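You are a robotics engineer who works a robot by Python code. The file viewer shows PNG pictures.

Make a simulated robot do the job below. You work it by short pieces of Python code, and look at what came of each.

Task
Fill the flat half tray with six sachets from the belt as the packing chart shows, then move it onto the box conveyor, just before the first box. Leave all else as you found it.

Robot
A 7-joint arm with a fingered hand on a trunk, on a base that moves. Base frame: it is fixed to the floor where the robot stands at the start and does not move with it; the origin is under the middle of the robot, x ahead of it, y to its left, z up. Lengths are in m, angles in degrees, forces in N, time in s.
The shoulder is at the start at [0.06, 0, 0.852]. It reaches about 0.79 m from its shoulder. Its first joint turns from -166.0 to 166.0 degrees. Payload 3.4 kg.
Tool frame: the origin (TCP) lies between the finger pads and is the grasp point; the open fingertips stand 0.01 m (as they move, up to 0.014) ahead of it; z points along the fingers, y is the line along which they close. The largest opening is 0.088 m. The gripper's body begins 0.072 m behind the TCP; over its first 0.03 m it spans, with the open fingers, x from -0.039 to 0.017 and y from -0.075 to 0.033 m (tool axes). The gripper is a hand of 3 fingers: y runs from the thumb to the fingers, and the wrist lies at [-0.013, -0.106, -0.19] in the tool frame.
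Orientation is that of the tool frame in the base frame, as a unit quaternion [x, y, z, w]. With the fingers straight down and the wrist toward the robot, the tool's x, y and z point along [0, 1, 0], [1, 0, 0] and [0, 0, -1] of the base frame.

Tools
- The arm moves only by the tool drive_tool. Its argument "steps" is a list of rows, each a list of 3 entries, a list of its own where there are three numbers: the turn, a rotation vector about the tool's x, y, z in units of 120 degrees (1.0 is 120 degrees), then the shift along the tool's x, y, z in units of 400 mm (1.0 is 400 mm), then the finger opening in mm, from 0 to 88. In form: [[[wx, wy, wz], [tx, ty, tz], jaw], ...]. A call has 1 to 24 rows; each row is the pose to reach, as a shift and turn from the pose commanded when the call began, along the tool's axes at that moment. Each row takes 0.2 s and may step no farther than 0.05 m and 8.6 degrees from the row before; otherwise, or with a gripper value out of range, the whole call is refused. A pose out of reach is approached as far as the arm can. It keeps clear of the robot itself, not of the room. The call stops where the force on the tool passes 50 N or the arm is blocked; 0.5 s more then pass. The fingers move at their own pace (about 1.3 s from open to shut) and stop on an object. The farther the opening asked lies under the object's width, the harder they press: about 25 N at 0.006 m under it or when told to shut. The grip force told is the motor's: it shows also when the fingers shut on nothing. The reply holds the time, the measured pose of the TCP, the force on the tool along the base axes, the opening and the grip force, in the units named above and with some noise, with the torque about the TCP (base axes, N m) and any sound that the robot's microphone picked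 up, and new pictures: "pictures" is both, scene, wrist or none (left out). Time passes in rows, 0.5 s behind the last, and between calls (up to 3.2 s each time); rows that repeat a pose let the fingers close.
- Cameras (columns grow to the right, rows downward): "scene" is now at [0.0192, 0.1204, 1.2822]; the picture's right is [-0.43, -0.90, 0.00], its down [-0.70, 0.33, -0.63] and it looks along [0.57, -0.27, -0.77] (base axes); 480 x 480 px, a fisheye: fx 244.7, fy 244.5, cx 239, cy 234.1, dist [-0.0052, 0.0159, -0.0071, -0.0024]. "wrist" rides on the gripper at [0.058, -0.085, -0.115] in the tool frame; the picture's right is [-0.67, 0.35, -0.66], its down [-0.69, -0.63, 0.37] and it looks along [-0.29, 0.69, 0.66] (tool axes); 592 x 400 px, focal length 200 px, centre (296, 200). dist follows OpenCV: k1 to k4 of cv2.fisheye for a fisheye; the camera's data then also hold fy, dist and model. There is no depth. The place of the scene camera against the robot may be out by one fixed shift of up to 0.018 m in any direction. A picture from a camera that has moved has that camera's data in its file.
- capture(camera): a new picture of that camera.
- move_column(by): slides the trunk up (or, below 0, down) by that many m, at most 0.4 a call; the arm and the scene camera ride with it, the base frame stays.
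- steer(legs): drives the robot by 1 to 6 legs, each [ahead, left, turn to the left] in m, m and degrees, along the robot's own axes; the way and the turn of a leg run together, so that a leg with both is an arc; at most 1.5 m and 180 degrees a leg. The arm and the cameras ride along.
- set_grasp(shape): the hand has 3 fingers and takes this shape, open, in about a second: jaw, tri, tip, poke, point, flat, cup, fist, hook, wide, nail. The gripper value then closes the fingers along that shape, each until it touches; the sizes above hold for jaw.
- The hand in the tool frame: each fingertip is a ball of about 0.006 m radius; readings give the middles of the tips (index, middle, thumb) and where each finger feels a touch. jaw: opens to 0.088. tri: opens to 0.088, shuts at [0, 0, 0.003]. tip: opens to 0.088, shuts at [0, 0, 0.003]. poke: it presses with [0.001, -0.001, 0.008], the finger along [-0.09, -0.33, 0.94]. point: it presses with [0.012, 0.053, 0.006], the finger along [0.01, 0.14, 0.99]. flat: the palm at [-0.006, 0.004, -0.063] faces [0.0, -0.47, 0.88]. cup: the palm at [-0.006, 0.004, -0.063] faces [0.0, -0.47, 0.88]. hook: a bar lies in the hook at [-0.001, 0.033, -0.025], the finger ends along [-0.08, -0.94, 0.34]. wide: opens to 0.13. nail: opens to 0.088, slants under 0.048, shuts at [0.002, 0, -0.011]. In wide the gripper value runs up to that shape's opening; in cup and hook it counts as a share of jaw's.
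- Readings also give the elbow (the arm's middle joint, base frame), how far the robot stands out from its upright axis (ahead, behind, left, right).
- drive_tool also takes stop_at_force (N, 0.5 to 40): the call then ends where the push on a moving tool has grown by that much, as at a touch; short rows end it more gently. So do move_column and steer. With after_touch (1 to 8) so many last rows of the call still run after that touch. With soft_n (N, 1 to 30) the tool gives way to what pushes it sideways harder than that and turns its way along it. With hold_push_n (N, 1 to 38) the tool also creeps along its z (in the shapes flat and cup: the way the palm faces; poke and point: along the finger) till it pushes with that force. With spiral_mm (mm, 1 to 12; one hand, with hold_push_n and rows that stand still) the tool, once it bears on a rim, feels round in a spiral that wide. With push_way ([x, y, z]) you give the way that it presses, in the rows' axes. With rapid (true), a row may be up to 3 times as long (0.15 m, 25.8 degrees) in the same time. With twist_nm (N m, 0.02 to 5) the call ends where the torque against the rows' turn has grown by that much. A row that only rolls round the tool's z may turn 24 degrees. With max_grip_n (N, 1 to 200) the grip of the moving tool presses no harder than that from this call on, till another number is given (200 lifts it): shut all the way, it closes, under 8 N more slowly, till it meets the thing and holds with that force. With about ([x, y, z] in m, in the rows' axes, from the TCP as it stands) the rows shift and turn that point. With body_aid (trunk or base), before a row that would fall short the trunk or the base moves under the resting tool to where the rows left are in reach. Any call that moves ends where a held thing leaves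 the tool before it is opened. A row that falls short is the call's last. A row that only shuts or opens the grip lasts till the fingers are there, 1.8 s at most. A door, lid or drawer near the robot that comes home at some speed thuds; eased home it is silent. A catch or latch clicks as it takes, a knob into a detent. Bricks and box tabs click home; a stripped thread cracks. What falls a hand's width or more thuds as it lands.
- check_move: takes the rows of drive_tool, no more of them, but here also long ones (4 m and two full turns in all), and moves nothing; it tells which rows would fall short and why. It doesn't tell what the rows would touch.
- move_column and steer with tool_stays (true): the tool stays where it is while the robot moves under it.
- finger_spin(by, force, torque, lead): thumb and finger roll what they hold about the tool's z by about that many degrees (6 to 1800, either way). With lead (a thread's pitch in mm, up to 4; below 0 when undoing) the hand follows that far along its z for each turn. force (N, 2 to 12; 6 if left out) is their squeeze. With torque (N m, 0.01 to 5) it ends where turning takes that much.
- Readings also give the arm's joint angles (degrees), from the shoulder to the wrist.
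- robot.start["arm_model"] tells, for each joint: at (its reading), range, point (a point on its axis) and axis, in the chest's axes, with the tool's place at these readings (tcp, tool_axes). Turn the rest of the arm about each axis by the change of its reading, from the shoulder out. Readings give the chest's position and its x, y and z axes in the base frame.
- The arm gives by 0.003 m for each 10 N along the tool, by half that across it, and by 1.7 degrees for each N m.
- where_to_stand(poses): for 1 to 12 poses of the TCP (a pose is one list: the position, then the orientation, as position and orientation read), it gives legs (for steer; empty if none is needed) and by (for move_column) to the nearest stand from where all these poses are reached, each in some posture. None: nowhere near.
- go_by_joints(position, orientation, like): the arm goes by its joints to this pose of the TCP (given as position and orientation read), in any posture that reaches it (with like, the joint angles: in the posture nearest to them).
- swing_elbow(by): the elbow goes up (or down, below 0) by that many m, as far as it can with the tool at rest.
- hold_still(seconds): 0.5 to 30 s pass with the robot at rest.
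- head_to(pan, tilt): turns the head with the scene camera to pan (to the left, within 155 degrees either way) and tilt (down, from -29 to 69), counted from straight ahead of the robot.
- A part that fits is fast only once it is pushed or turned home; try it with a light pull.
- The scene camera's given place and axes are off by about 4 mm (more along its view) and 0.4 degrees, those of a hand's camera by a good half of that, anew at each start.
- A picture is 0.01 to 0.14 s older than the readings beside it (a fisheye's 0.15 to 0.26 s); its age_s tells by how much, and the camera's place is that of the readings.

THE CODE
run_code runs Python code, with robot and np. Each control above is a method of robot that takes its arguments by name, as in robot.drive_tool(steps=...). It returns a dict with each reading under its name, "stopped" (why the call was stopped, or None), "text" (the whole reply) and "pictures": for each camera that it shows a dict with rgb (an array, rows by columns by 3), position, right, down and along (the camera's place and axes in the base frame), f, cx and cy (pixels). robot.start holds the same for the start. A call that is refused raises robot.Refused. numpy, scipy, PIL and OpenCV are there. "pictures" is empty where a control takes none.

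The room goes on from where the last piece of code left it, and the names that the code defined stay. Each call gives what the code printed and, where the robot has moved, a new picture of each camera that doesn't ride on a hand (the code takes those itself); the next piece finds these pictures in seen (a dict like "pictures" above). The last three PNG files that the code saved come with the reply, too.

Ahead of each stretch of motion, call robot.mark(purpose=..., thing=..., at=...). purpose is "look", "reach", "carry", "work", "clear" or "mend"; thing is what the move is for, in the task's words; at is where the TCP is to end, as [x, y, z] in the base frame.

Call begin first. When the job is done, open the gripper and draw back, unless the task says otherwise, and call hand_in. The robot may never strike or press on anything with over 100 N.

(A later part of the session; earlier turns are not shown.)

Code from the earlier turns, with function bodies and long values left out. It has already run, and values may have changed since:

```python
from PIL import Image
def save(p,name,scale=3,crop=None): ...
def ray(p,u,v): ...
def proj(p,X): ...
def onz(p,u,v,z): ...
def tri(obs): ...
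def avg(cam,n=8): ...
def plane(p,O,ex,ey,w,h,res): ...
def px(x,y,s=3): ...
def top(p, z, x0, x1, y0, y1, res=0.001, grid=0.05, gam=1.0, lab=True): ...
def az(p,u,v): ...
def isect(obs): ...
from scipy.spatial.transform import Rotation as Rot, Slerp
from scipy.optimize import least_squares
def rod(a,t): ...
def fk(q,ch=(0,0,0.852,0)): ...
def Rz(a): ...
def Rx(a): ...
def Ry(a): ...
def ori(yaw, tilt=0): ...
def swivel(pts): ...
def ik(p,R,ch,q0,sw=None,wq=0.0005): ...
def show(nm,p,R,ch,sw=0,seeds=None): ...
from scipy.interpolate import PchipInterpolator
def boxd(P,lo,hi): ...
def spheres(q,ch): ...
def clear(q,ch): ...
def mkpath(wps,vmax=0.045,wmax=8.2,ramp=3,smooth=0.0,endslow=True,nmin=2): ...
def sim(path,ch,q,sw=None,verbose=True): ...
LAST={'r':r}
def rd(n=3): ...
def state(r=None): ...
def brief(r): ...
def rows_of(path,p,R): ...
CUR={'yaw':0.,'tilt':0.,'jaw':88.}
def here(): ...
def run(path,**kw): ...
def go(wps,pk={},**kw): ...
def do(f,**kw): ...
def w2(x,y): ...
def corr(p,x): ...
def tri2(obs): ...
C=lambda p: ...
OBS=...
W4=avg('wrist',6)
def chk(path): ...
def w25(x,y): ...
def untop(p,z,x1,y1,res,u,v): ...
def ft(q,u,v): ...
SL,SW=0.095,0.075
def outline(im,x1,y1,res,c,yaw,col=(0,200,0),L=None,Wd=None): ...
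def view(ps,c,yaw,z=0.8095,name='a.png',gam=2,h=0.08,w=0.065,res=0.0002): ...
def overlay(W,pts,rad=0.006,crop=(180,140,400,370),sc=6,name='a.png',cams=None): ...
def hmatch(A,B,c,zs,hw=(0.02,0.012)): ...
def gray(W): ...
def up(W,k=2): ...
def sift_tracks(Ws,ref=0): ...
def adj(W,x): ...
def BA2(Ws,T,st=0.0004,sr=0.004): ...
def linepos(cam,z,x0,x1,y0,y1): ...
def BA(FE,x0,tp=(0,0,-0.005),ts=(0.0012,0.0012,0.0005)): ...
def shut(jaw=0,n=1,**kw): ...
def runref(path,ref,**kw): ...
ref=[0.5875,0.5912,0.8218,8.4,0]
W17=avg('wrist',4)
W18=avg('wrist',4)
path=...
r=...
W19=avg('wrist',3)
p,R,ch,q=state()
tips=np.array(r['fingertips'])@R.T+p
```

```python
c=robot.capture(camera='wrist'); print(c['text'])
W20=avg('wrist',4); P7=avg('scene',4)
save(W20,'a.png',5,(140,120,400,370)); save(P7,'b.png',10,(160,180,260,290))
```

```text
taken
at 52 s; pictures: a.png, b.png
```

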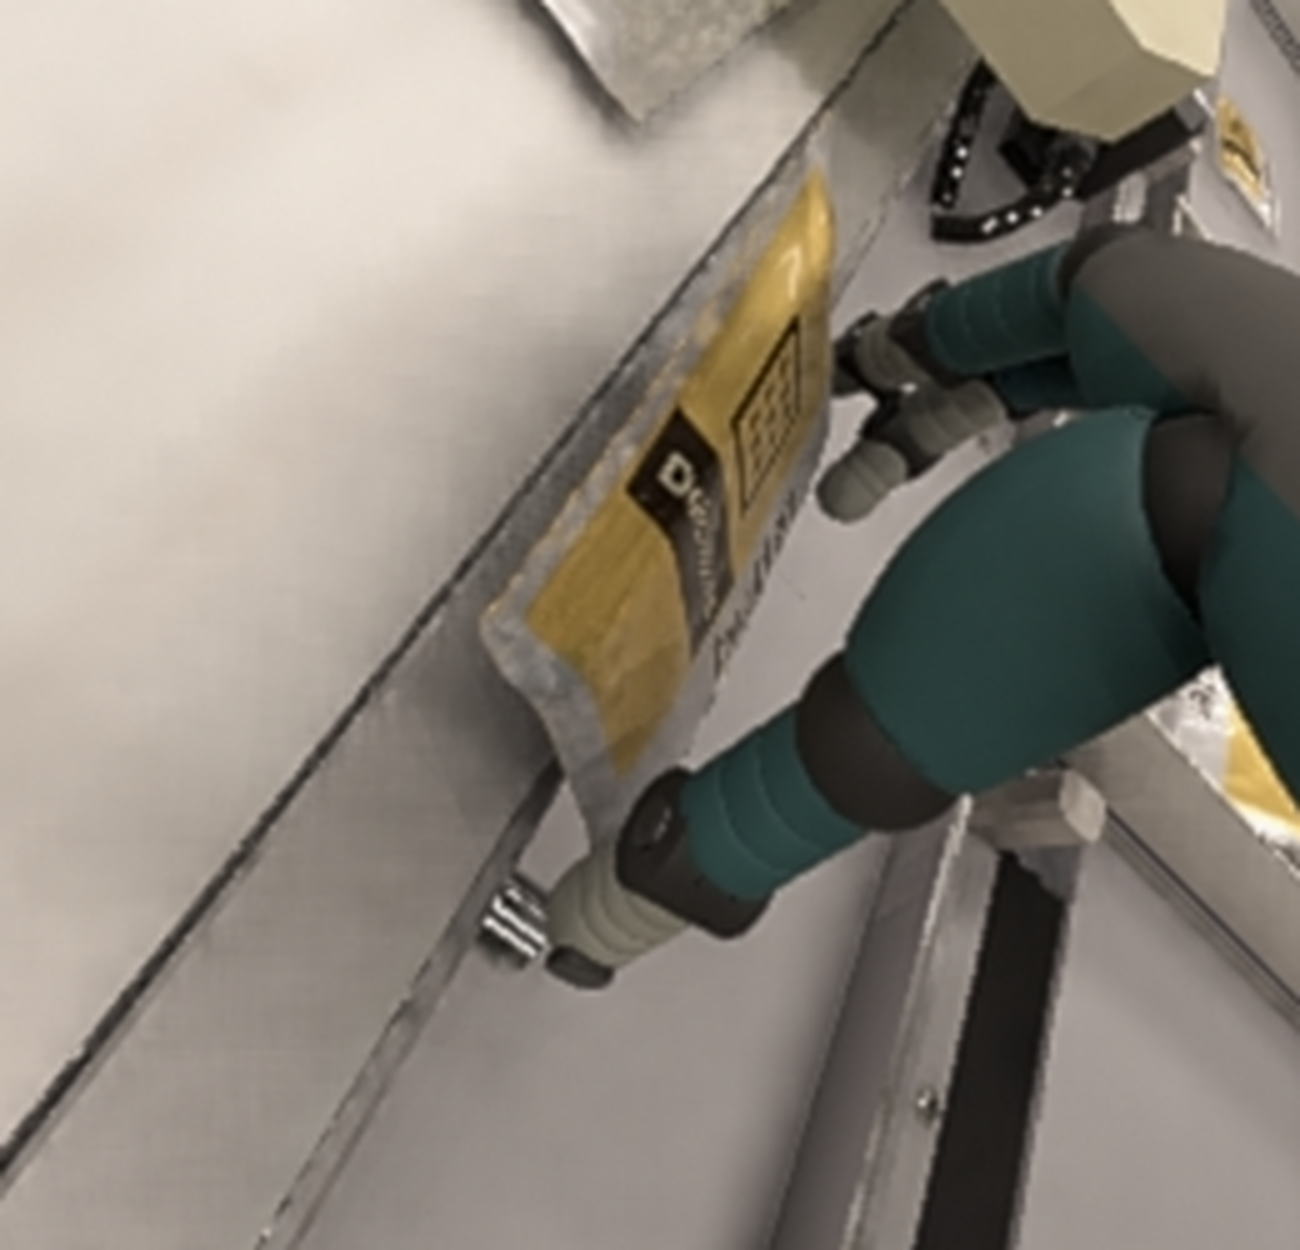

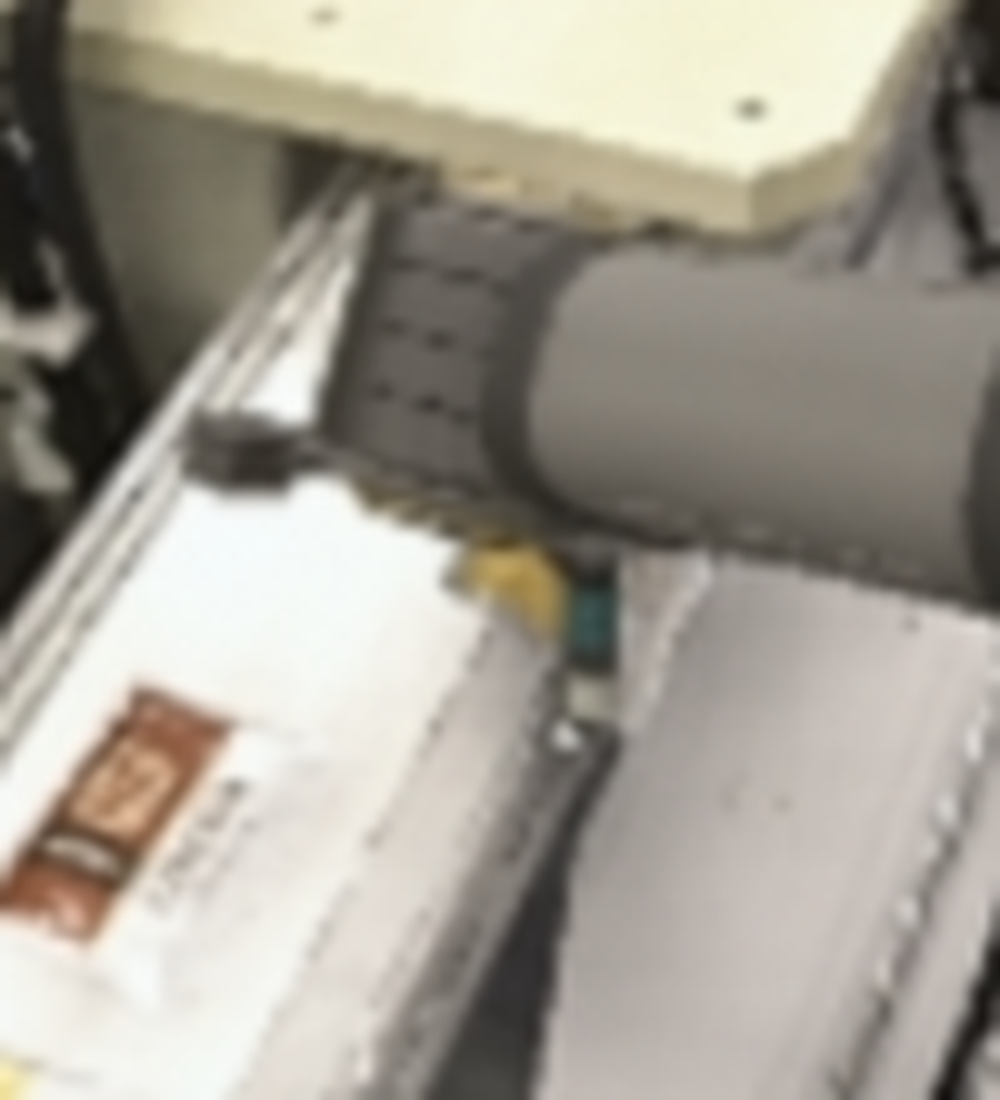

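```python
def cp(x,y,o=(140,120),s=5): return (o[0]+(x+.5)/s-.5,o[1]+(y+.5)/s-.5)
c0=np.array([0.5885,0.468,0.8155])
MOD={k:onz(C(W18),*cp(x,y),z)-c0 for k,(x,y,z) in dict(l1=(575,345,.821),l2=(653,419,.821),l3=(592,511,.821),l4=(503,430,.821),b1=(617,571,.821),b2=(578,639,.821),b3=(373,499,.8165),b4=(433,436,.8195),
   y1=(256,598,.816),y2=(513,752,.8195),y3=(590,238,.816),y4=(738,388,.8195),c1=(195,601,.8155),c2=(578,207,.8155),c3=(836,467,.8155)).items()}
for k,v in MOD.items(): print(k,v)
def pnp(W,obs,x0,cam=None):
    cam=cam or C(W); M=np.array([MOD[k] for k in obs]); U=np.array(list(obs.values()))
    f=lambda x:(proj(cam,M@Rot.from_rotvec(x[3:]).as_matrix().T+x[:3])-U).ravel()
    o=least_squares(f,x0,loss='soft_l1'); print('res',np.round(np.linalg.norm(o.fun.reshape(-1,2),axis=1),1))
    return o.x[:3],Rot.from_rotvec(o.x[3:]).as_matrix()
obs=dict(l1=cp(800,318),l2=cp(803,410),l3=cp(742,513),l4=cp(733,415),b4=cp(680,407),b3=cp(626,489),b1=cp(735,572),b2=cp(690,655),y1=cp(524,616),y2=cp(620,776),y3=cp(817,167),c1=cp(481,620))
t,Rs=pnp(W20,obs,[0.59,0.455,0.815,0.8,0,0]); print(t,Rot.from_matrix(Rs).as_euler('xyz',degrees=True))
print('corners',np.array([[a*SL/2,b*SW/2,0] for a in(-1,1) for b in(-1,1)])@Rs.T+t)
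print('tips in sachet frame',(tips-t)@Rs)
print('thumb touch',(R@[0.0028,-0.0477,0.0043]+p-t)@Rs)
```

```text
l1 [0.0181 0.0222 0.0055]
l2 [0.0183 0.0039 0.0055]
l3 [-0.0037  0.0035  0.0055]
l4 [-0.0037  0.0222  0.0055]
b1 [-0.0088 -0.0053  0.0055]
b2 [-0.0217 -0.0058  0.0055]
b3 [-0.0234  0.0291  0.001 ]
b4 [-0.0115  0.0291  0.004 ]
y1 [-0.0431  0.0314  0.0005]
y2 [-0.0397 -0.0071  0.004 ]
y3 [0.0431 0.032  0.0005]
y4 [ 0.0396 -0.0067  0.004 ]
c1 [-0.0476  0.0364  0.    ]
c2 [0.047  0.0374 0.    ]
c3 [ 0.0477 -0.0354  0.    ]
res [1.1 1.3 0.1 1.1 3.8 0.8 1.4 0.8 0.6 0.8 1.  0.2]
[0.593  0.4625 0.8208] [45.04   -1.6168  1.4775]
corners [[0.547  0.4348 0.7929]
 [0.5441 0.4878 0.846 ]
 [0.6419 0.4373 0.7956]
 [0.6391 0.4902 0.8487]]
tips in sachet frame [[ 0.0496 -0.0158  0.0008]
 [ 0.0287 -0.0257  0.0106]
 [-0.0551 -0.0155  0.0059]]
thumb touch [-0.0503 -0.0153  0.0011]
at 52 s; pictures: none, as the robot has not moved
```

```python
robot.mark(purpose='mend',thing='butter sachet tipped on the belt edge',at=[0.591,0.452,0.822])
p,R,ch,q=state(); A=np.array([0.591,0.4605,0.811]); path=[]
for a,dy in ((5,0),(12,0),(20,0.0003),(28,0.001),(34,0.0015),(37,0.002)):
    P=A+Rx(-a)@(p-A)+[0,dy,dy*0.5]; path.append([*P,0,a,0])
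path=np.array(path); print(path); sim(path,ch,q); c=chk(path)
if 'every row is in reach' in c['text']:
    r=run(path,max_grip_n=1); print(r['fingertips'])
    W21=robot.capture(camera='wrist')['pictures']['wrist']; save(W21,'a.png',5,(140,120,400,370))
```

```text
[[ 0.591   0.447   0.8147  0.      5.      0.    ]
 [ 0.591   0.4475  0.8163  0.     12.      0.    ]
 [ 0.591   0.4487  0.8182  0.     20.      0.    ]
 [ 0.591   0.4505  0.8202  0.     28.      0.    ]
 [ 0.591   0.452   0.8215  0.     34.      0.    ]
 [ 0.591   0.453   0.8223  0.     37.      0.    ]]
 rows 6 bad 0 qend [-49.  61.  28.  46. -72.  95.  60.] qmin [-49.  38.  28.  46. -72.  61.  60.] qmax [-28.  61.  36.  85. -66.  95.  87.] maxstep [ 5.  6.  2. 10.  2.  9.  7.]
  near: {'belt': (0.054, 'cam')}
check: every row is in reach
fingertips at the last pose, as now bent (base frame): [[0.642, 0.458, 0.818], [0.621, 0.445, 0.825], [0.538, 0.453, 0.821]]
t 54.4 pos [0.5895, 0.4535, 0.8216] q [0.67, 0.671, -0.225, 0.224] F [-0.5, -0.5, 0.4] w 0.0654 gf 3.0 stopped None
   joints [-49.2, 61.0, 27.2, 45.9, -71.6, 94.8, 59.4] elbow [0.3616, 0.2735, 1.0228] chest [0.1521, 0.0806, 0.9211] base [0.1509, 0.0818, -0.3]
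   >> joints allow a turn about the tool's z of: [10.0, -90.0]
[[0.0055, 0.0522, 0.0019], [-0.0087, 0.0039, 0.0035], [-0.0009, -0.0524, 0.0011]]
at 54 s; pictures: scene, a.png
```

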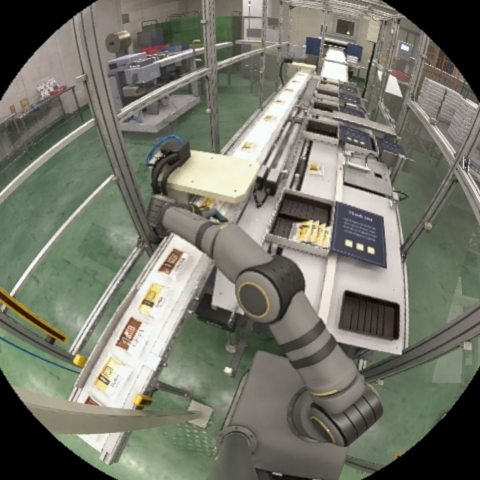

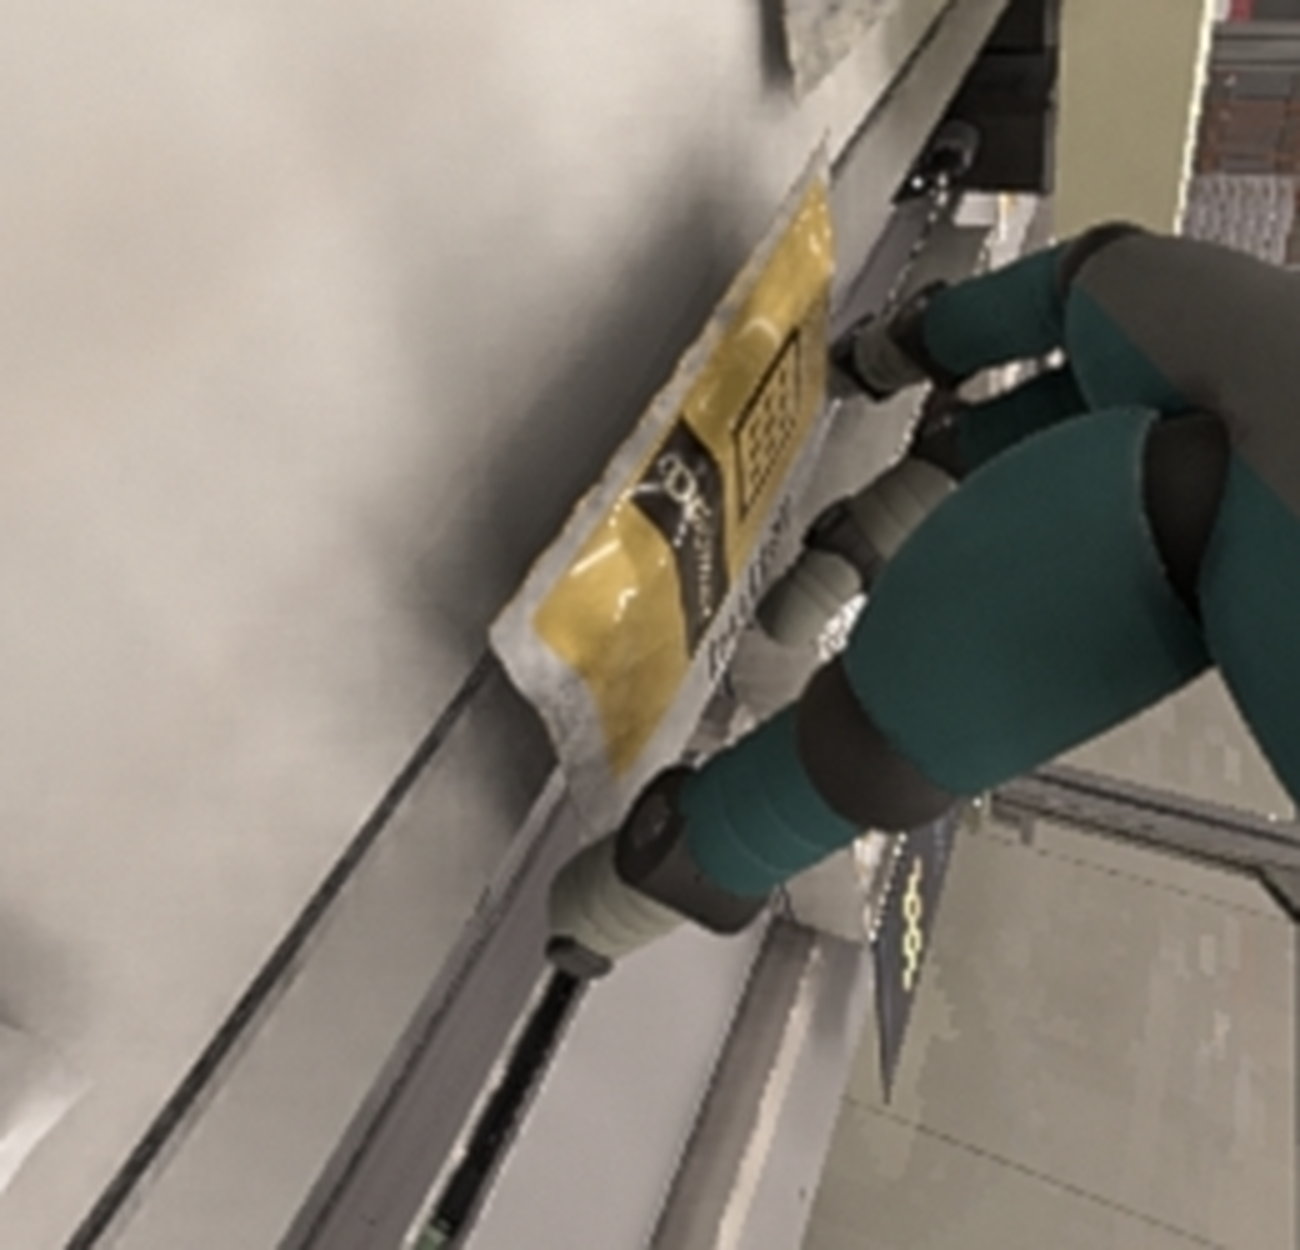

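```python
OBS['belt']=([-0.08,0.455,0.7],[2,0.617,0.811]); OBS['sideguide']=([0.36,0.35,0.7],[2,0.365,0.775])
p,R,ch,q=state()
sd=[(0,60,0),(0,60,120),(0,60,-120),(90,-60,0),(-90,-60,0),(90,60,0),(-90,60,0),(-90,60,150),(0,-60,0)]
for sw in (0,35,-35):
    print('sw',sw)
    show('TP .59',[0.59,0.447,0.816],ori(-90,-90),ch,sw,sd)
    show('TP .47',[0.47,0.447,0.816],ori(-90,-90),ch,sw,sd)
    show('PL 1',[0.49,-0.09,0.807],ori(-90,-20),ch,sw,sd)
    show('PL 6',[0.49,0.012,0.807],ori(-90,-20),ch,sw,sd)
```

```text
sw 0
TP .59 [-26.  32.  -0. 105.  77.  47.  57.] elbow [0.36 0.15 1.12] wrist [0.577 0.257 0.922] sw 0
TP .59 [ -26.   32.   -0.  105. -103.  -47. -123.] elbow [0.36 0.15 1.12] wrist [0.577 0.257 0.922] sw -0
TP .47 [-36.  16.  -0. 131.  95.  41.  43.] elbow [0.3  0.14 1.16] wrist [0.457 0.257 0.922] sw -0
TP .47 [ -36.   16.   -0.  131.  -85.  -41. -137.] elbow [0.3  0.14 1.16] wrist [0.457 0.257 0.922] sw -0
PL 1 [ 28.  -1.   1. 128. -21.  47.  76.] elbow [0.24 0.07 1.18] wrist [ 0.477 -0.055  1.022] sw -0
PL 1 [ 164.    1.  137.  128.  158.  -47. -102.] elbow [0.24 0.06 1.18] wrist [ 0.477 -0.055  1.022] sw 1
PL 1 [ -61.   26.  -97.  128. -164.  -46. -134.] elbow [0.3  0.16 1.16] wrist [ 0.477 -0.056  1.022] sw -27
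PL 1 [  27.   -1.   -0.  128.  159.  -47. -104.] elbow [0.24 0.07 1.18] wrist [ 0.477 -0.055  1.022] sw 0
PL 6 [  7.  -8.   0. 135. -22.  52.  96.] elbow [0.21 0.08 1.18] wrist [0.477 0.047 1.022] sw -0
PL 6 [153.   9. 147. 135. 153. -54. -79.] elbow [0.21 0.06 1.18] wrist [0.477 0.047 1.022] sw 5
PL 6 [ -92.   30. -109.  135. -164.  -51. -117.] elbow [0.24 0.2  1.15] wrist [0.477 0.046 1.022] sw -31
sw 35
TP .59 [ 17.  46.  53. 105.  34.  26.  81.] elbow [0.41 0.05 1.09] wrist [0.577 0.257 0.922] sw 35
TP .59 [  17.   46.   53.  105. -146.  -26.  -99.] elbow [0.41 0.05 1.09] wrist [0.577 0.257 0.922] sw 35
TP .47 [ 28.  38.  69. 131.  66.  12.  54.] elbow [0.38 0.03 1.12] wrist [0.457 0.257 0.922] sw 35
TP .47 [  28.   38.   69.  131. -114.  -12. -127.] elbow [0.38 0.03 1.12] wrist [0.457 0.257 0.922] sw 35
PL 1 [-67. -33. -83. 128. -57.  65. 104.] elbow [ 0.19 -0.06  1.14] wrist [ 0.477 -0.055  1.022] sw 35
PL 1 [113.  33.  97. 128. 123. -65. -76.] elbow [ 0.19 -0.06  1.14] wrist [ 0.477 -0.055  1.022] sw 35
PL 1 [ -61.   26.  -97.  128. -164.  -46. -134.] elbow [0.3  0.16 1.16] wrist [ 0.477 -0.056  1.022] sw -27
PL 1 [-67. -33. -83. 128. 123. -65. -76.] elbow [ 0.19 -0.06  1.14] wrist [ 0.477 -0.055  1.022] sw 35
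PL 6 [-76. -34. -72. 135. -54.  71. 123.] elbow [ 0.21 -0.06  1.14] wrist [0.477 0.047 1.022] sw 35
PL 6 [104.  34. 108. 135. 126. -71. -57.] elbow [ 0.21 -0.06  1.14] wrist [0.477 0.047 1.022] sw 35
PL 6 [ -92.   30. -109.  135. -164.  -51. -117.] elbow [0.24 0.2  1.15] wrist [0.477 0.046 1.022] sw -31
sw -35
TP .59 [-68.  46. -53. 105. 102.  73.  57.] elbow [0.31 0.26 1.09] wrist [0.577 0.257 0.922] sw -35
TP .59 [ -68.   46.  -53.  105.  -78.  -73. -123.] elbow [0.31 0.26 1.09] wrist [0.577 0.257 0.922] sw -35
TP .47 [-100.   38.  -69.  131.  110.   69.   51.] elbow [0.22 0.25 1.12] wrist [0.457 0.257 0.922] sw -35
TP .47 [-100.   38.  -69.  131.  -70.  -69. -129.] elbow [0.22 0.25 1.12] wrist [0.457 0.257 0.922] sw -35
PL 1 [121. -33.  83. 128.  26.  48.  37.] elbow [0.31 0.18 1.14] wrist [ 0.477 -0.055  1.022] sw -35
PL 1 [ 164.    1.  137.  128.  158.  -47. -102.] elbow [0.24 0.06 1.18] wrist [ 0.477 -0.055  1.022] sw 1
PL 1 [ -59.   33.  -97.  128. -154.  -48. -143.] elbow [0.31 0.18 1.14] wrist [ 0.477 -0.055  1.022] sw -35
PL 1 [ 101.   -4.   72.  128.  164.  -46. -108.] elbow [0.25 0.08 1.18] wrist [ 0.477 -0.055  1.022] sw -4
PL 6 [ 90. -34.  72. 135.  21.  52.  58.] elbow [0.25 0.22 1.14] wrist [0.477 0.047 1.022] sw -35
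PL 6 [153.   9. 147. 135. 153. -54. -79.] elbow [0.21 0.06 1.18] wrist [0.477 0.047 1.022] sw 5
PL 6 [ -90.   34. -108.  135. -159.  -52. -122.] elbow [0.25 0.22 1.14] wrist [0.477 0.047 1.022] sw -35
at 54 s; pictures: none, as the robot has not moved
```

```python
robot.mark(purpose='mend',thing='butter sachet, let go flat on the belt edge',at=[0.589,0.445,0.86])
h=here()
path=[[h[0],h[1],h[2]+0.0003,0,37,108],[h[0],h[1],h[2]+0.003,0,37,108],[h[0],h[1],h[2]+0.009,0,36,108],[h[0],h[1]-0.001,h[2]+0.018,0,32,108],[h[0],h[1]-0.003,h[2]+0.028,0,25,108],[h[0],h[1]-0.006,h[2]+0.036,0,18,108],[h[0],h[1]-0.008,h[2]+0.04,0,14,108]]
r=run(np.array(path),max_grip_n=8); print(r['fingertips'])
W22=avg('wrist',4); save(W22,'a.png',2.5); view([W22],(0.59,0.468),0,z=0.8155,name='b.png')
Image.fromarray(np.hstack([top(C(W),0.765,0.45,0.68,0.28,0.42,0.0004,0.01) for W in (W4,W18,W20,W22)])).save('c.png')
```

```text
t 56.4 pos [0.591, 0.4468, 0.8617] q [0.7, 0.703, -0.088, 0.091] F [0.4, -0.6, -0.1] w 0.1076 gf 0.0 stopped None
   joints [-32.2, 40.3, 37.2, 73.1, -64.9, 76.0, 74.9] elbow [0.3616, 0.1972, 1.1007] chest [0.1521, 0.0805, 0.9214] base [0.1509, 0.0819, -0.3]
   >> joints allow a turn about the tool's z of: [40.0, -120.0]
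[[0.005, 0.0588, -0.0037], [-0.0098, 0.0594, -0.0021], [0.0006, -0.06, -0.0042]]
at 56 s; pictures: scene, a.png, b.png, c.png
```

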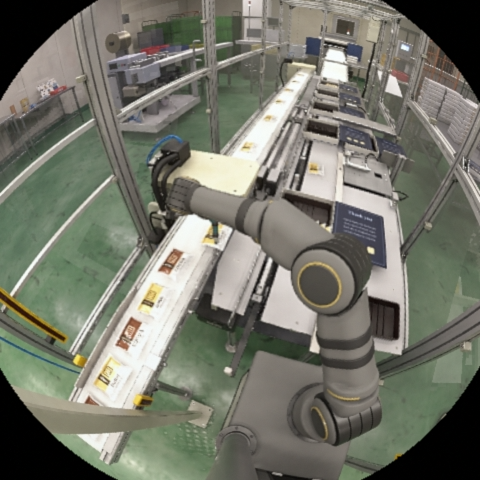

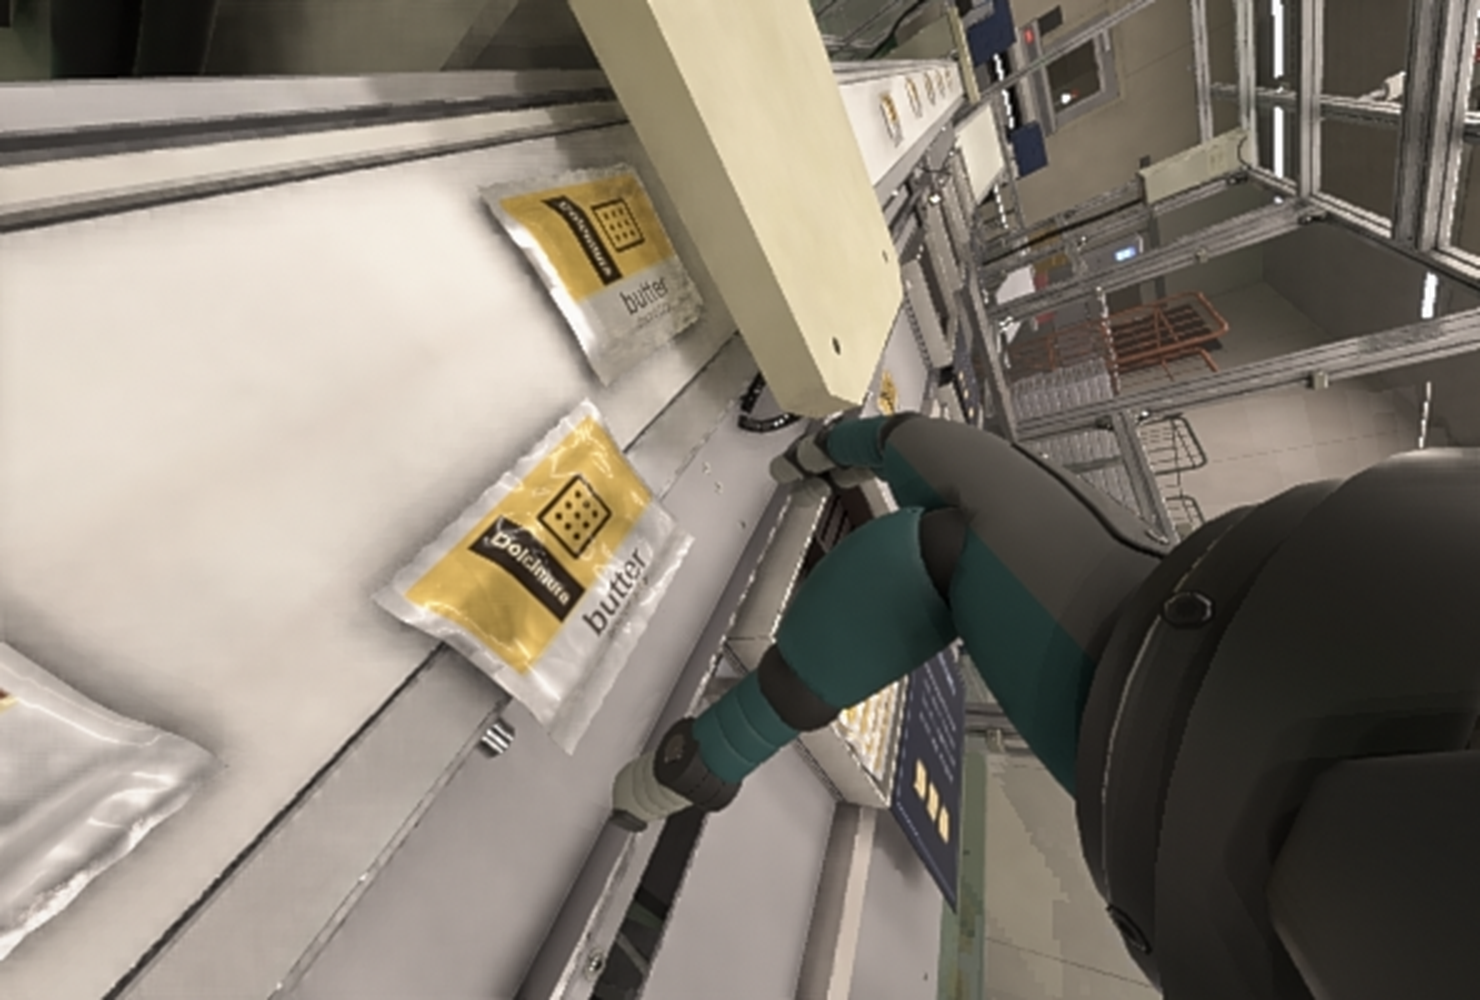

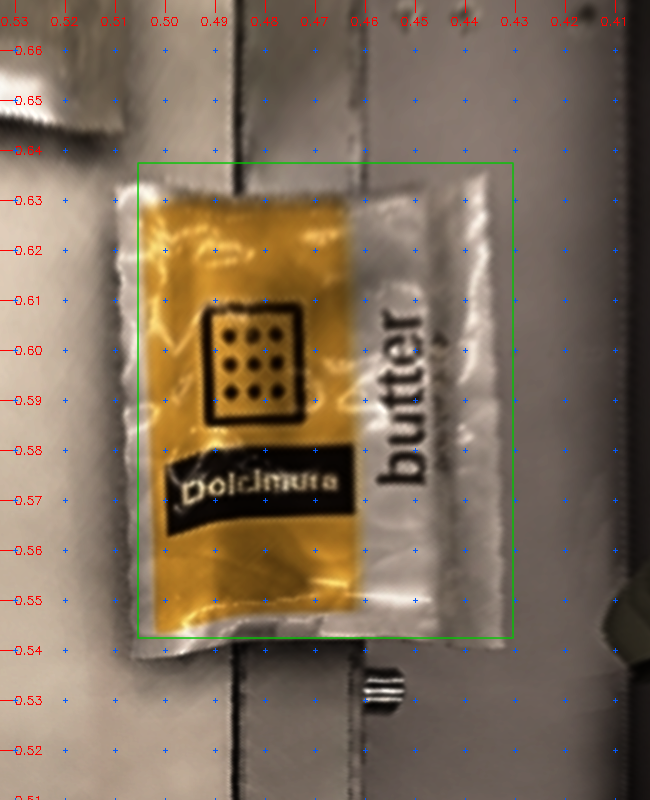

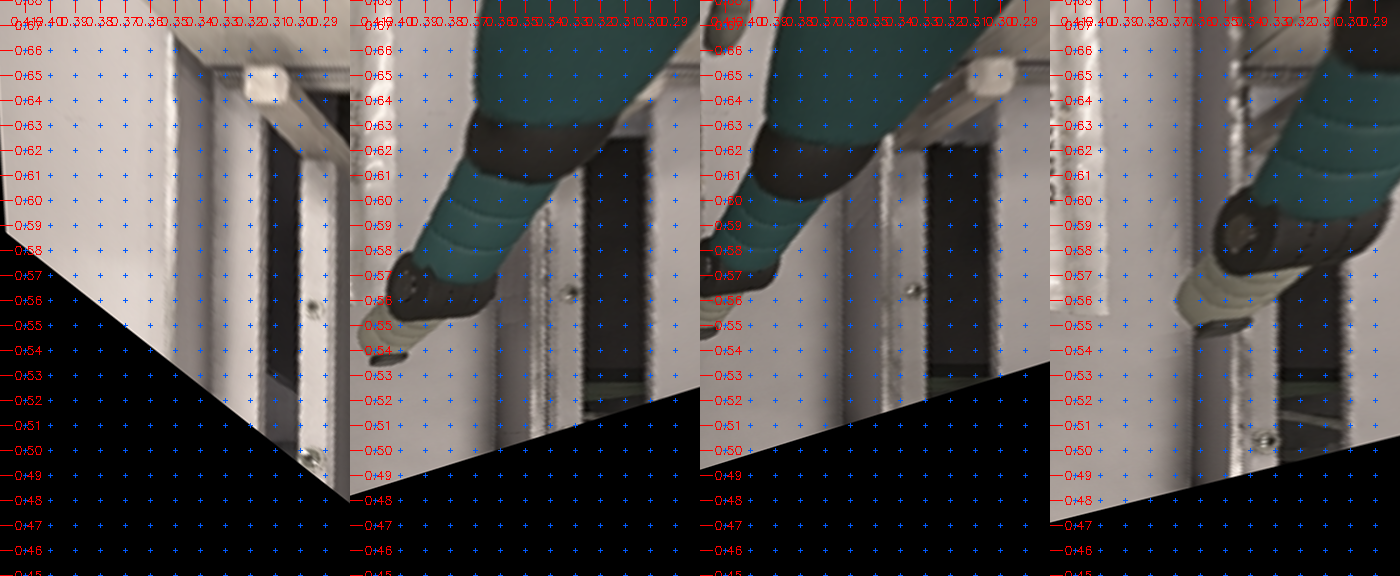

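```python
def oriw(w): return Rz(w[6] if len(w)>6 else 0)@ori(w[3],w[4])
def pad(w): w=list(w); return w+[0.]*(7-len(w))
CUR['psi']=0.
def here():
    p,R,ch,q=state(); return [*p,CUR['yaw'],CUR['tilt'],CUR['jaw'],CUR['psi']]
def mkpath(wps,vmax=0.045,wmax=8.2,ramp=3,endslow=True,nmin=2):
    W=np.array([pad(w) for w in wps],float)
    def cost(a,b):
        ang=np.degrees(Rot.from_matrix(oriw(a).T@oriw(b)).magnitude())
        return max(np.linalg.norm(a[:3]-b[:3])/vmax,ang/wmax)
    seg=[max(cost(a,b),1e-3) for a,b in zip(W[:-1],W[1:])]
    u=np.r_[0,np.cumsum(seg)]
    D=PchipInterpolator(u,W)(np.linspace(0,u[-1],240)) if len(W)>2 else np.linspace(W[0],W[1],240)
    c=np.r_[0,np.cumsum([max(cost(a,b),1e-7) for a,b in zip(D[:-1],D[1:])])]
    n=nmin
    while True:
        i=np.arange(n); v=np.minimum(1,np.minimum((i+1)/ramp,(n-i)/ramp if endslow else 1))
        if v.sum()>=c[-1]: break
        n+=1
    t=np.cumsum(v)/v.sum()*c[-1]
    return np.stack([np.interp(t,c,D[:,k]) for k in range(W.shape[1])],1)
def rows_of(path,p,R):
    rows=[]
    for w in path:
        rv=np.degrees(Rot.from_matrix(R.T@oriw(w)).as_rotvec())/120; t=R.T@(np.array(w[:3])-p)/0.4
        rows.append([[float(a) for a in rv],[float(a) for a in t],float(w[5])])
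    return rows
def run(path,**kw):
    p,R,ch,q=state(); path=np.array([pad(w) for w in path])
    r=robot.drive_tool(steps=rows_of(path,p,R),**kw); LAST['r']=r
    CUR.update(yaw=path[-1][3],tilt=path[-1][4],jaw=path[-1][5],psi=path[-1][6]); brief(r); return r
def spheres(q,ch,jaw=40):
    p,R,J=fk(q,ch); S=[]
    for t in np.linspace(0,1,5): S.append((J[1]+(J[3]-J[1])*t,0.06,'upper'))
    S.append((J[3],0.075,'elbow'))
    for t in np.linspace(0,1,7): S.append((J[4]+(J[5]-J[4])*t,0.047,'fore'))
    S.append((J[5],0.058,'wrist')); S.append((J[6],0.045,'flange'))
    S.append((p+R@[-0.011,-0.04,-0.10],0.04,'hand')); S.append((p+R@[-0.005,0.003,-0.078],0.03,'palm'))
    S.append((p+R@[0.058,-0.085,-0.115],0.022,'cam'))
    h=max(jaw,11)/2000+0.006
    for x in (0.005,-0.009):
        S.append((p+R@[x,h,0.003],0.0065,'tip')); S.append((p+R@[x,min(0.03+0.5*h,0.062),-0.03],0.009,'pip'))
    S.append((p+R@[0,-h,0.003],0.0065,'thumb'))
    return S
def clear(q,ch,jaw=40):
    S=spheres(q,ch,jaw); Cc=np.array([a[0] for a in S]); r=np.array([a[1] for a in S]); out={}
    for k,(lo,hi) in OBS.items():
        d=boxd(Cc,lo,hi)-r; i=d.argmin(); out[k]=(d[i],S[i][2])
    return out
def sim(path,ch,q,sw=None,verbose=True,thr=0.04):
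    worst={}; qs=[q]; bad=0
    for w in path:
        q,e,ea,pts=ik(np.array(w[:3]),oriw(w),ch,q,sw,0.002); qs.append(q)
        if e>0.002 or ea>1: bad+=1
        for k,v in clear(q,ch,w[5]).items():
            if k not in worst or v[0]<worst[k][0]: worst[k]=v
    qs=np.array(qs)
    if verbose:
        print(' rows',len(path),'bad',bad,'qend',np.round(q),'qmin',np.round(qs.min(0)),'qmax',np.round(qs.max(0)),'maxstep',np.round(np.abs(np.diff(qs,axis=0)).max(0)),'elbow',np.round(pts[3],2))
        print('  near:',{k:(round(float(v[0]),3),v[1]) for k,v in worst.items() if v[0]<thr})
    return q
OBS['sideguide']=([0.36,0.345,0.7],[2,0.355,0.769]); OBS['table']=([0.408,-0.137,0.6],[2,0.46,0.751]); OBS['lug2']=([0.625,0.30,0.7],[0.655,0.325,0.772]); OBS['box']=([0.652,-0.06,0.7],[0.92,0.35,0.80])
p,R,ch,q=state()
path=mkpath([here(),[0.587,0.425,0.875,-30,-20,70],[0.586,0.405,0.858,-68,-62,42,1],[0.589,0.41,0.8195,-90,-85,34,1.9]])
q1=sim(path,ch,q); c=chk(path)
sim(mkpath([path[-1],[0.5878,0.4455,0.8175,-90,-85,34,1.9]]),ch,q1)
```

```text
rows 19 bad 0 qend [ 27.  47.  62. 106.  10.  30.  98.] qmin [-32.  18.  37.  73. -65.  30.  75.] qmax [ 27.  47.  62. 108.  10.  76. 119.] maxstep [6. 7. 4. 4. 8. 4. 7.] elbow [0.41 0.02 1.09]
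  near: {'cover': (0.034, 'tip'), 'belt': (0.037, 'tip'), 'table': (0.021, 'pip'), 'box': (0.039, 'palm'), 'sideguide': (0.015, 'pip'), 'lug2': (0.034, 'palm')}
check: every row is in reach
fingertips at the last pose, as now bent (base frame): [[0.593, 0.401, 0.761], [0.578, 0.403, 0.76], [0.588, 0.411, 0.879]]
 rows 3 bad 0 qend [ 19.  48.  59. 103.  10.  28. 101.] qmin [ 19.  47.  59. 103.  10.  28.  98.] qmax [ 27.  48.  62. 106.  10.  30. 101.] maxstep [4. 0. 1. 2. 0. 1. 2.] elbow [0.42 0.04 1.08]
  near: {'belt': (0.002, 'tip'), 'table': (0.019, 'pip'), 'box': (0.04, 'palm'), 'sideguide': (0.023, 'palm'), 'lug2': (0.036, 'palm')}
at 56 s; pictures: scene
```

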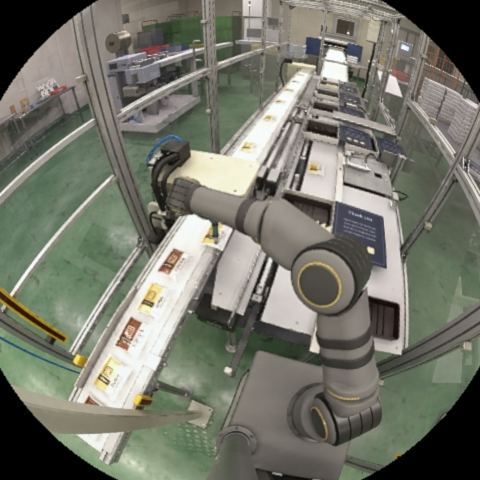

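```python
robot.mark(purpose='reach',thing='butter sachet, by its overhanging side',at=[0.5878,0.4455,0.8175])
r=run(path); print(r['fingertips'])
W23=avg('wrist',4); p,R,ch,q=state(); tips=np.array(r['fingertips'])@R.T+p; print(tips)
overlay(W23,tips,sc=4,name='a.png',crop=(100,60,420,370)); view([W23],(0.587,0.4708),1.9,z=0.816,name='b.png')
```

```text
t 61.2 pos [0.5875, 0.4098, 0.8183] q [0.735, 0.011, -0.009, -0.678] F [-0.5, 0.5, -0.1] w 0.0344 gf 0.0 stopped None
   joints [27.1, 47.4, 61.5, 106.8, 11.4, 29.5, 97.1] elbow [0.4054, 0.0127, 1.0855] chest [0.1518, 0.0796, 0.922] base [0.1509, 0.0818, -0.3]
   >> joints allow a turn about the tool's z of: [120.0, -360.0]
[[0.0044, 0.0235, 0.0041], [-0.0094, 0.0227, 0.0024], [0.0001, -0.0232, 0.0016]]
[[0.5919 0.4121 0.7946]
 [0.5781 0.4101 0.7955]
 [0.5875 0.4133 0.8413]]
at 61 s; pictures: scene, a.png, b.png
```

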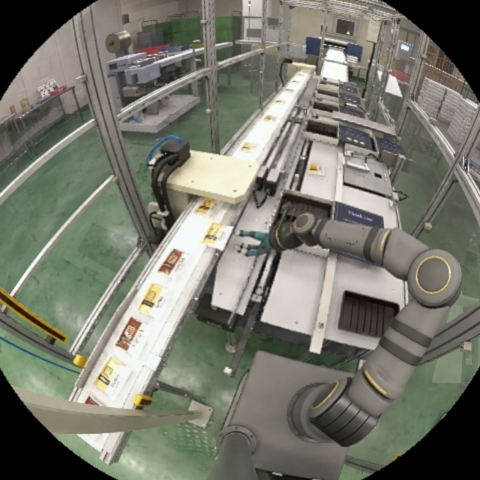

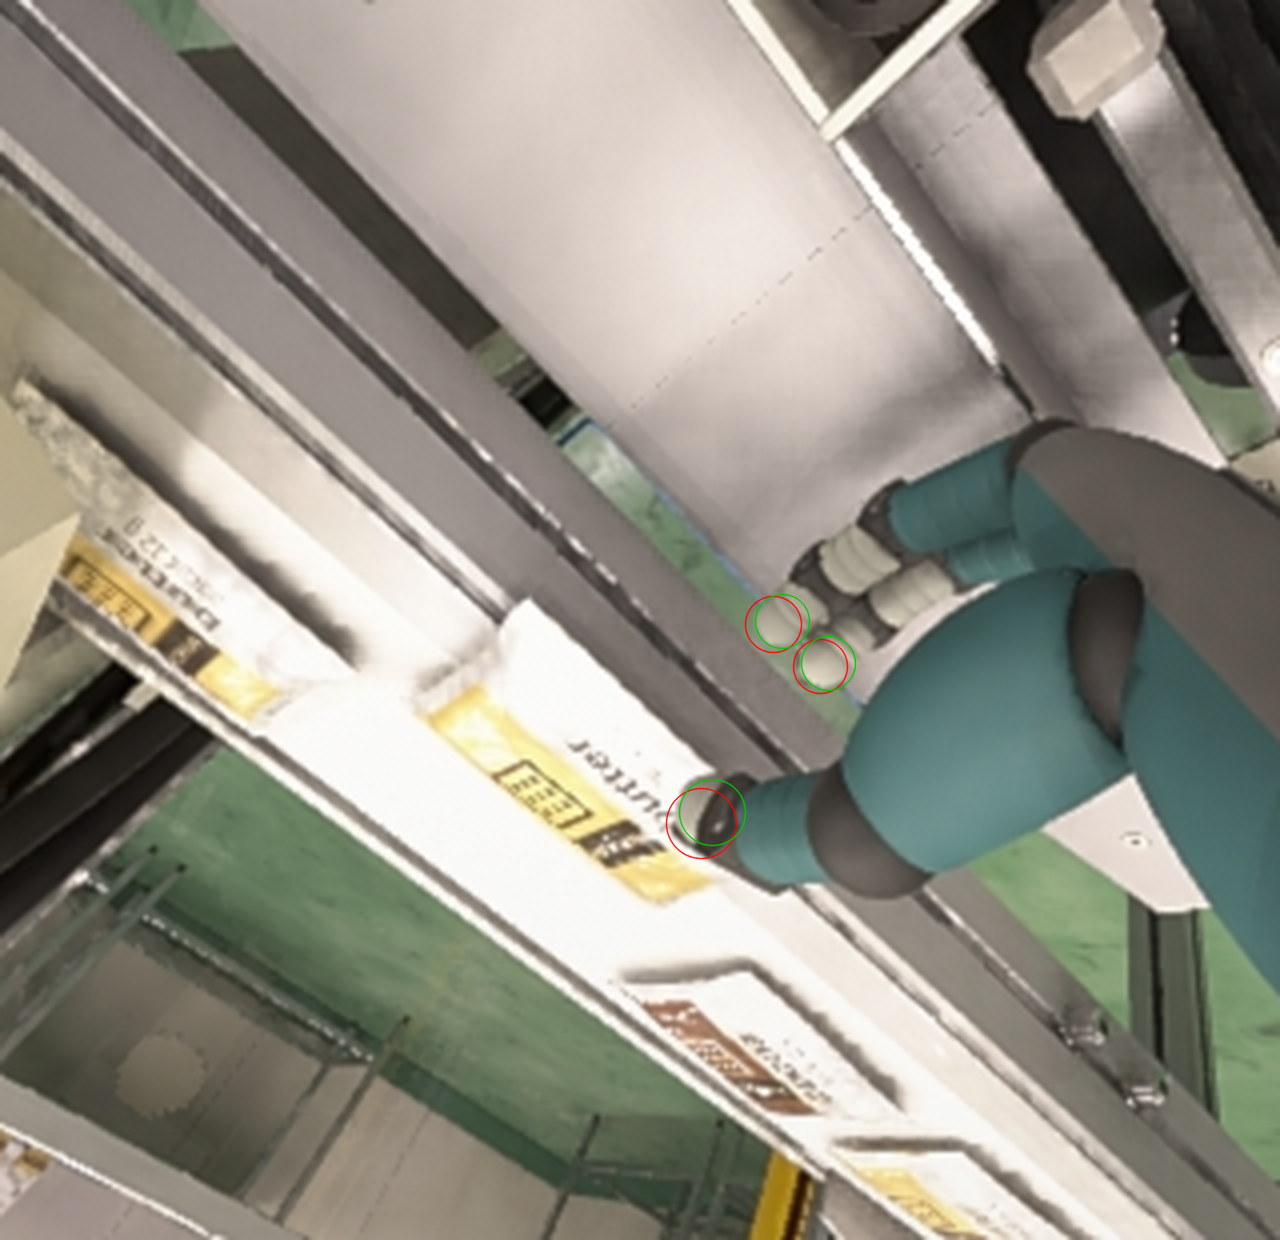

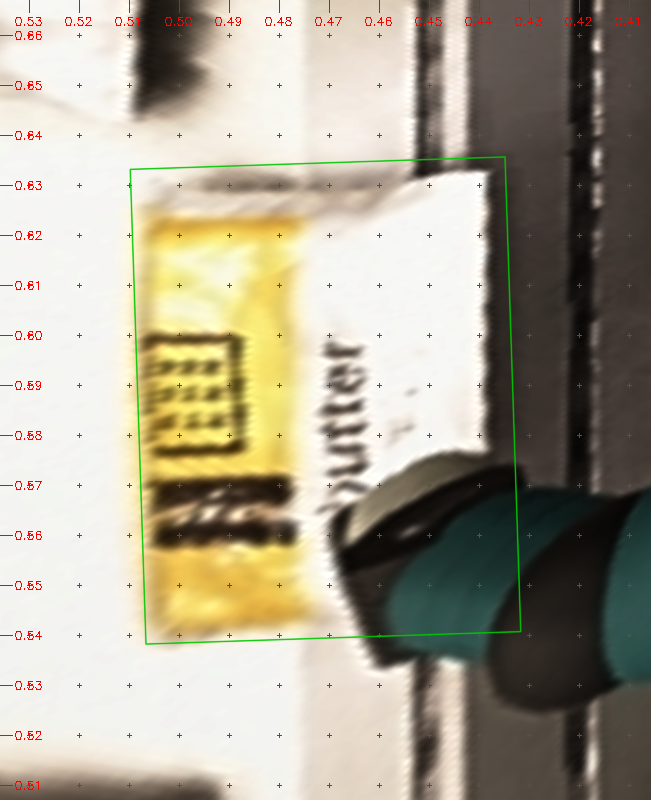

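```python
path=mkpath([here(),[0.5878,0.445,0.8178,-90,-85,34,1.9]],vmax=0.012,ramp=2)
r=run(path); print(r['fingertips'])
if 'touch' not in r:
    r=shut(0,3,max_grip_n=8)
W24=avg('wrist',3); p,R,ch,q=state(); tips=np.array(r['fingertips'])@R.T+p; print(tips)
overlay(W24,tips,sc=4,name='a.png',crop=(100,60,420,370))
```

```text
t 62.6 pos [0.5891, 0.4449, 0.8182] q [0.736, 0.01, -0.013, -0.677] F [-0.3, 0.0, -0.5] w 0.0344 gf 0.0 stopped None
   joints [18.7, 48.1, 58.3, 102.0, 11.4, 28.9, 100.5] elbow [0.4183, 0.0397, 1.0807] chest [0.1519, 0.0797, 0.922] base [0.1509, 0.0818, -0.3]
   >> joints allow a turn about the tool's z of: [120.0, -360.0]
[[0.0044, 0.0235, 0.0041], [-0.0094, 0.0227, 0.0024], [0.0001, -0.0232, 0.0016]]
t 64.9 pos [0.5888, 0.4452, 0.8183] q [0.736, 0.011, -0.015, -0.677] F [-0.2, 0.4, -0.7] w 0.0005 gf 7.7 stopped None
   joints [18.6, 48.1, 58.4, 102.0, 11.5, 28.9, 100.5] elbow [0.4154, 0.0396, 1.081] chest [0.1519, 0.0797, 0.922] base [0.1509, 0.0818, -0.3]
   >> mean force: [-0.16, 0.11, -0.1]
   >> touch: [[0.0043, -0.0016, 0.0032], [-0.0096, -0.0006, 0.0039], [0.0001, -0.0044, 0.0034]]
   >> joints allow a turn about the tool's z of: [120.0, -360.0]
   tips [[0.0039, 0.0017, 0.0029], [-0.0089, 0.0032, 0.0013], [0.0002, -0.0086, 0.0028]]
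[[0.5926 0.4481 0.8163]
 [0.5798 0.4459 0.8151]
 [0.5889 0.4487 0.8266]]
at 65 s; pictures: scene, a.png
```

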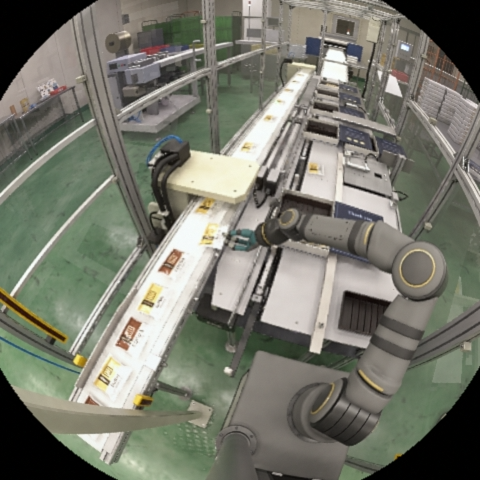

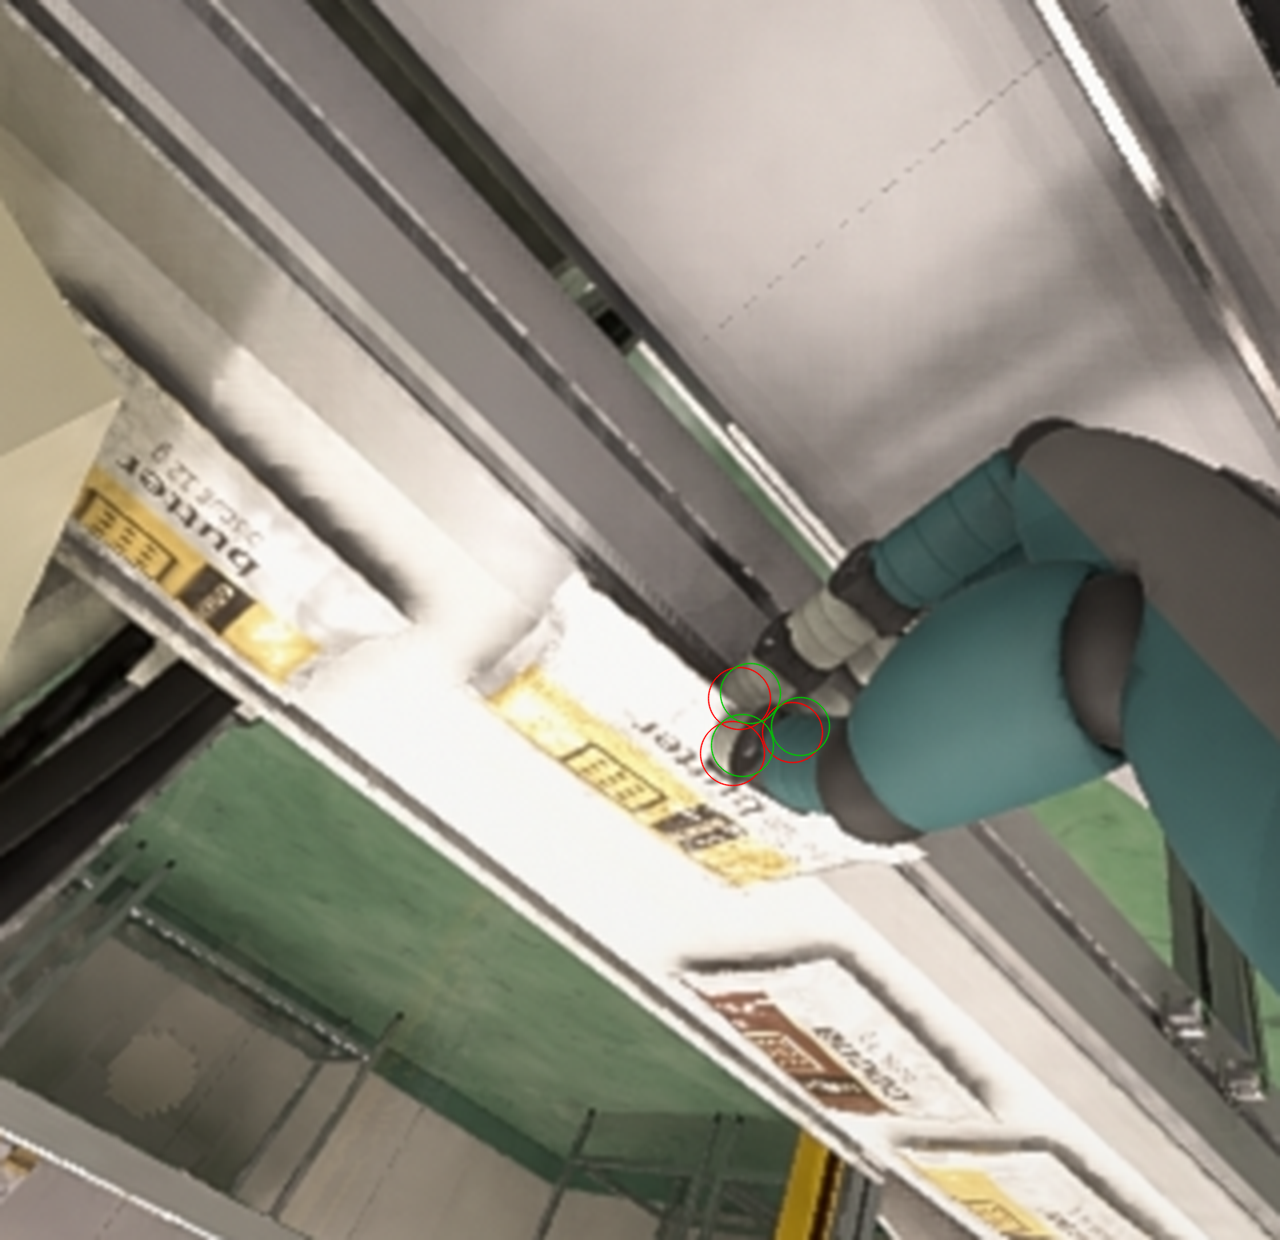

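```python
W24=avg('wrist',8)
def gsave(W,name,sc,crop,gam):
    x0,y0,x1,y1=crop; im=W['rgb'][y0:y1,x0:x1]; im=(255*(im/255.)**gam).astype(np.uint8)
    Image.fromarray(im).resize(((x1-x0)*sc,(y1-y0)*sc),Image.LANCZOS).save(name)
gsave(W24,'a.png',10,(205,190,345,295),2.0)
view([W23,W24],(0.587,0.4808),1.9,z=0.819,name='b.png')
P8=avg('scene',6); save(P8,'c.png',14,(190,210,270,265))
```

```text
at 65 s; pictures: a.png, b.png, c.png
```

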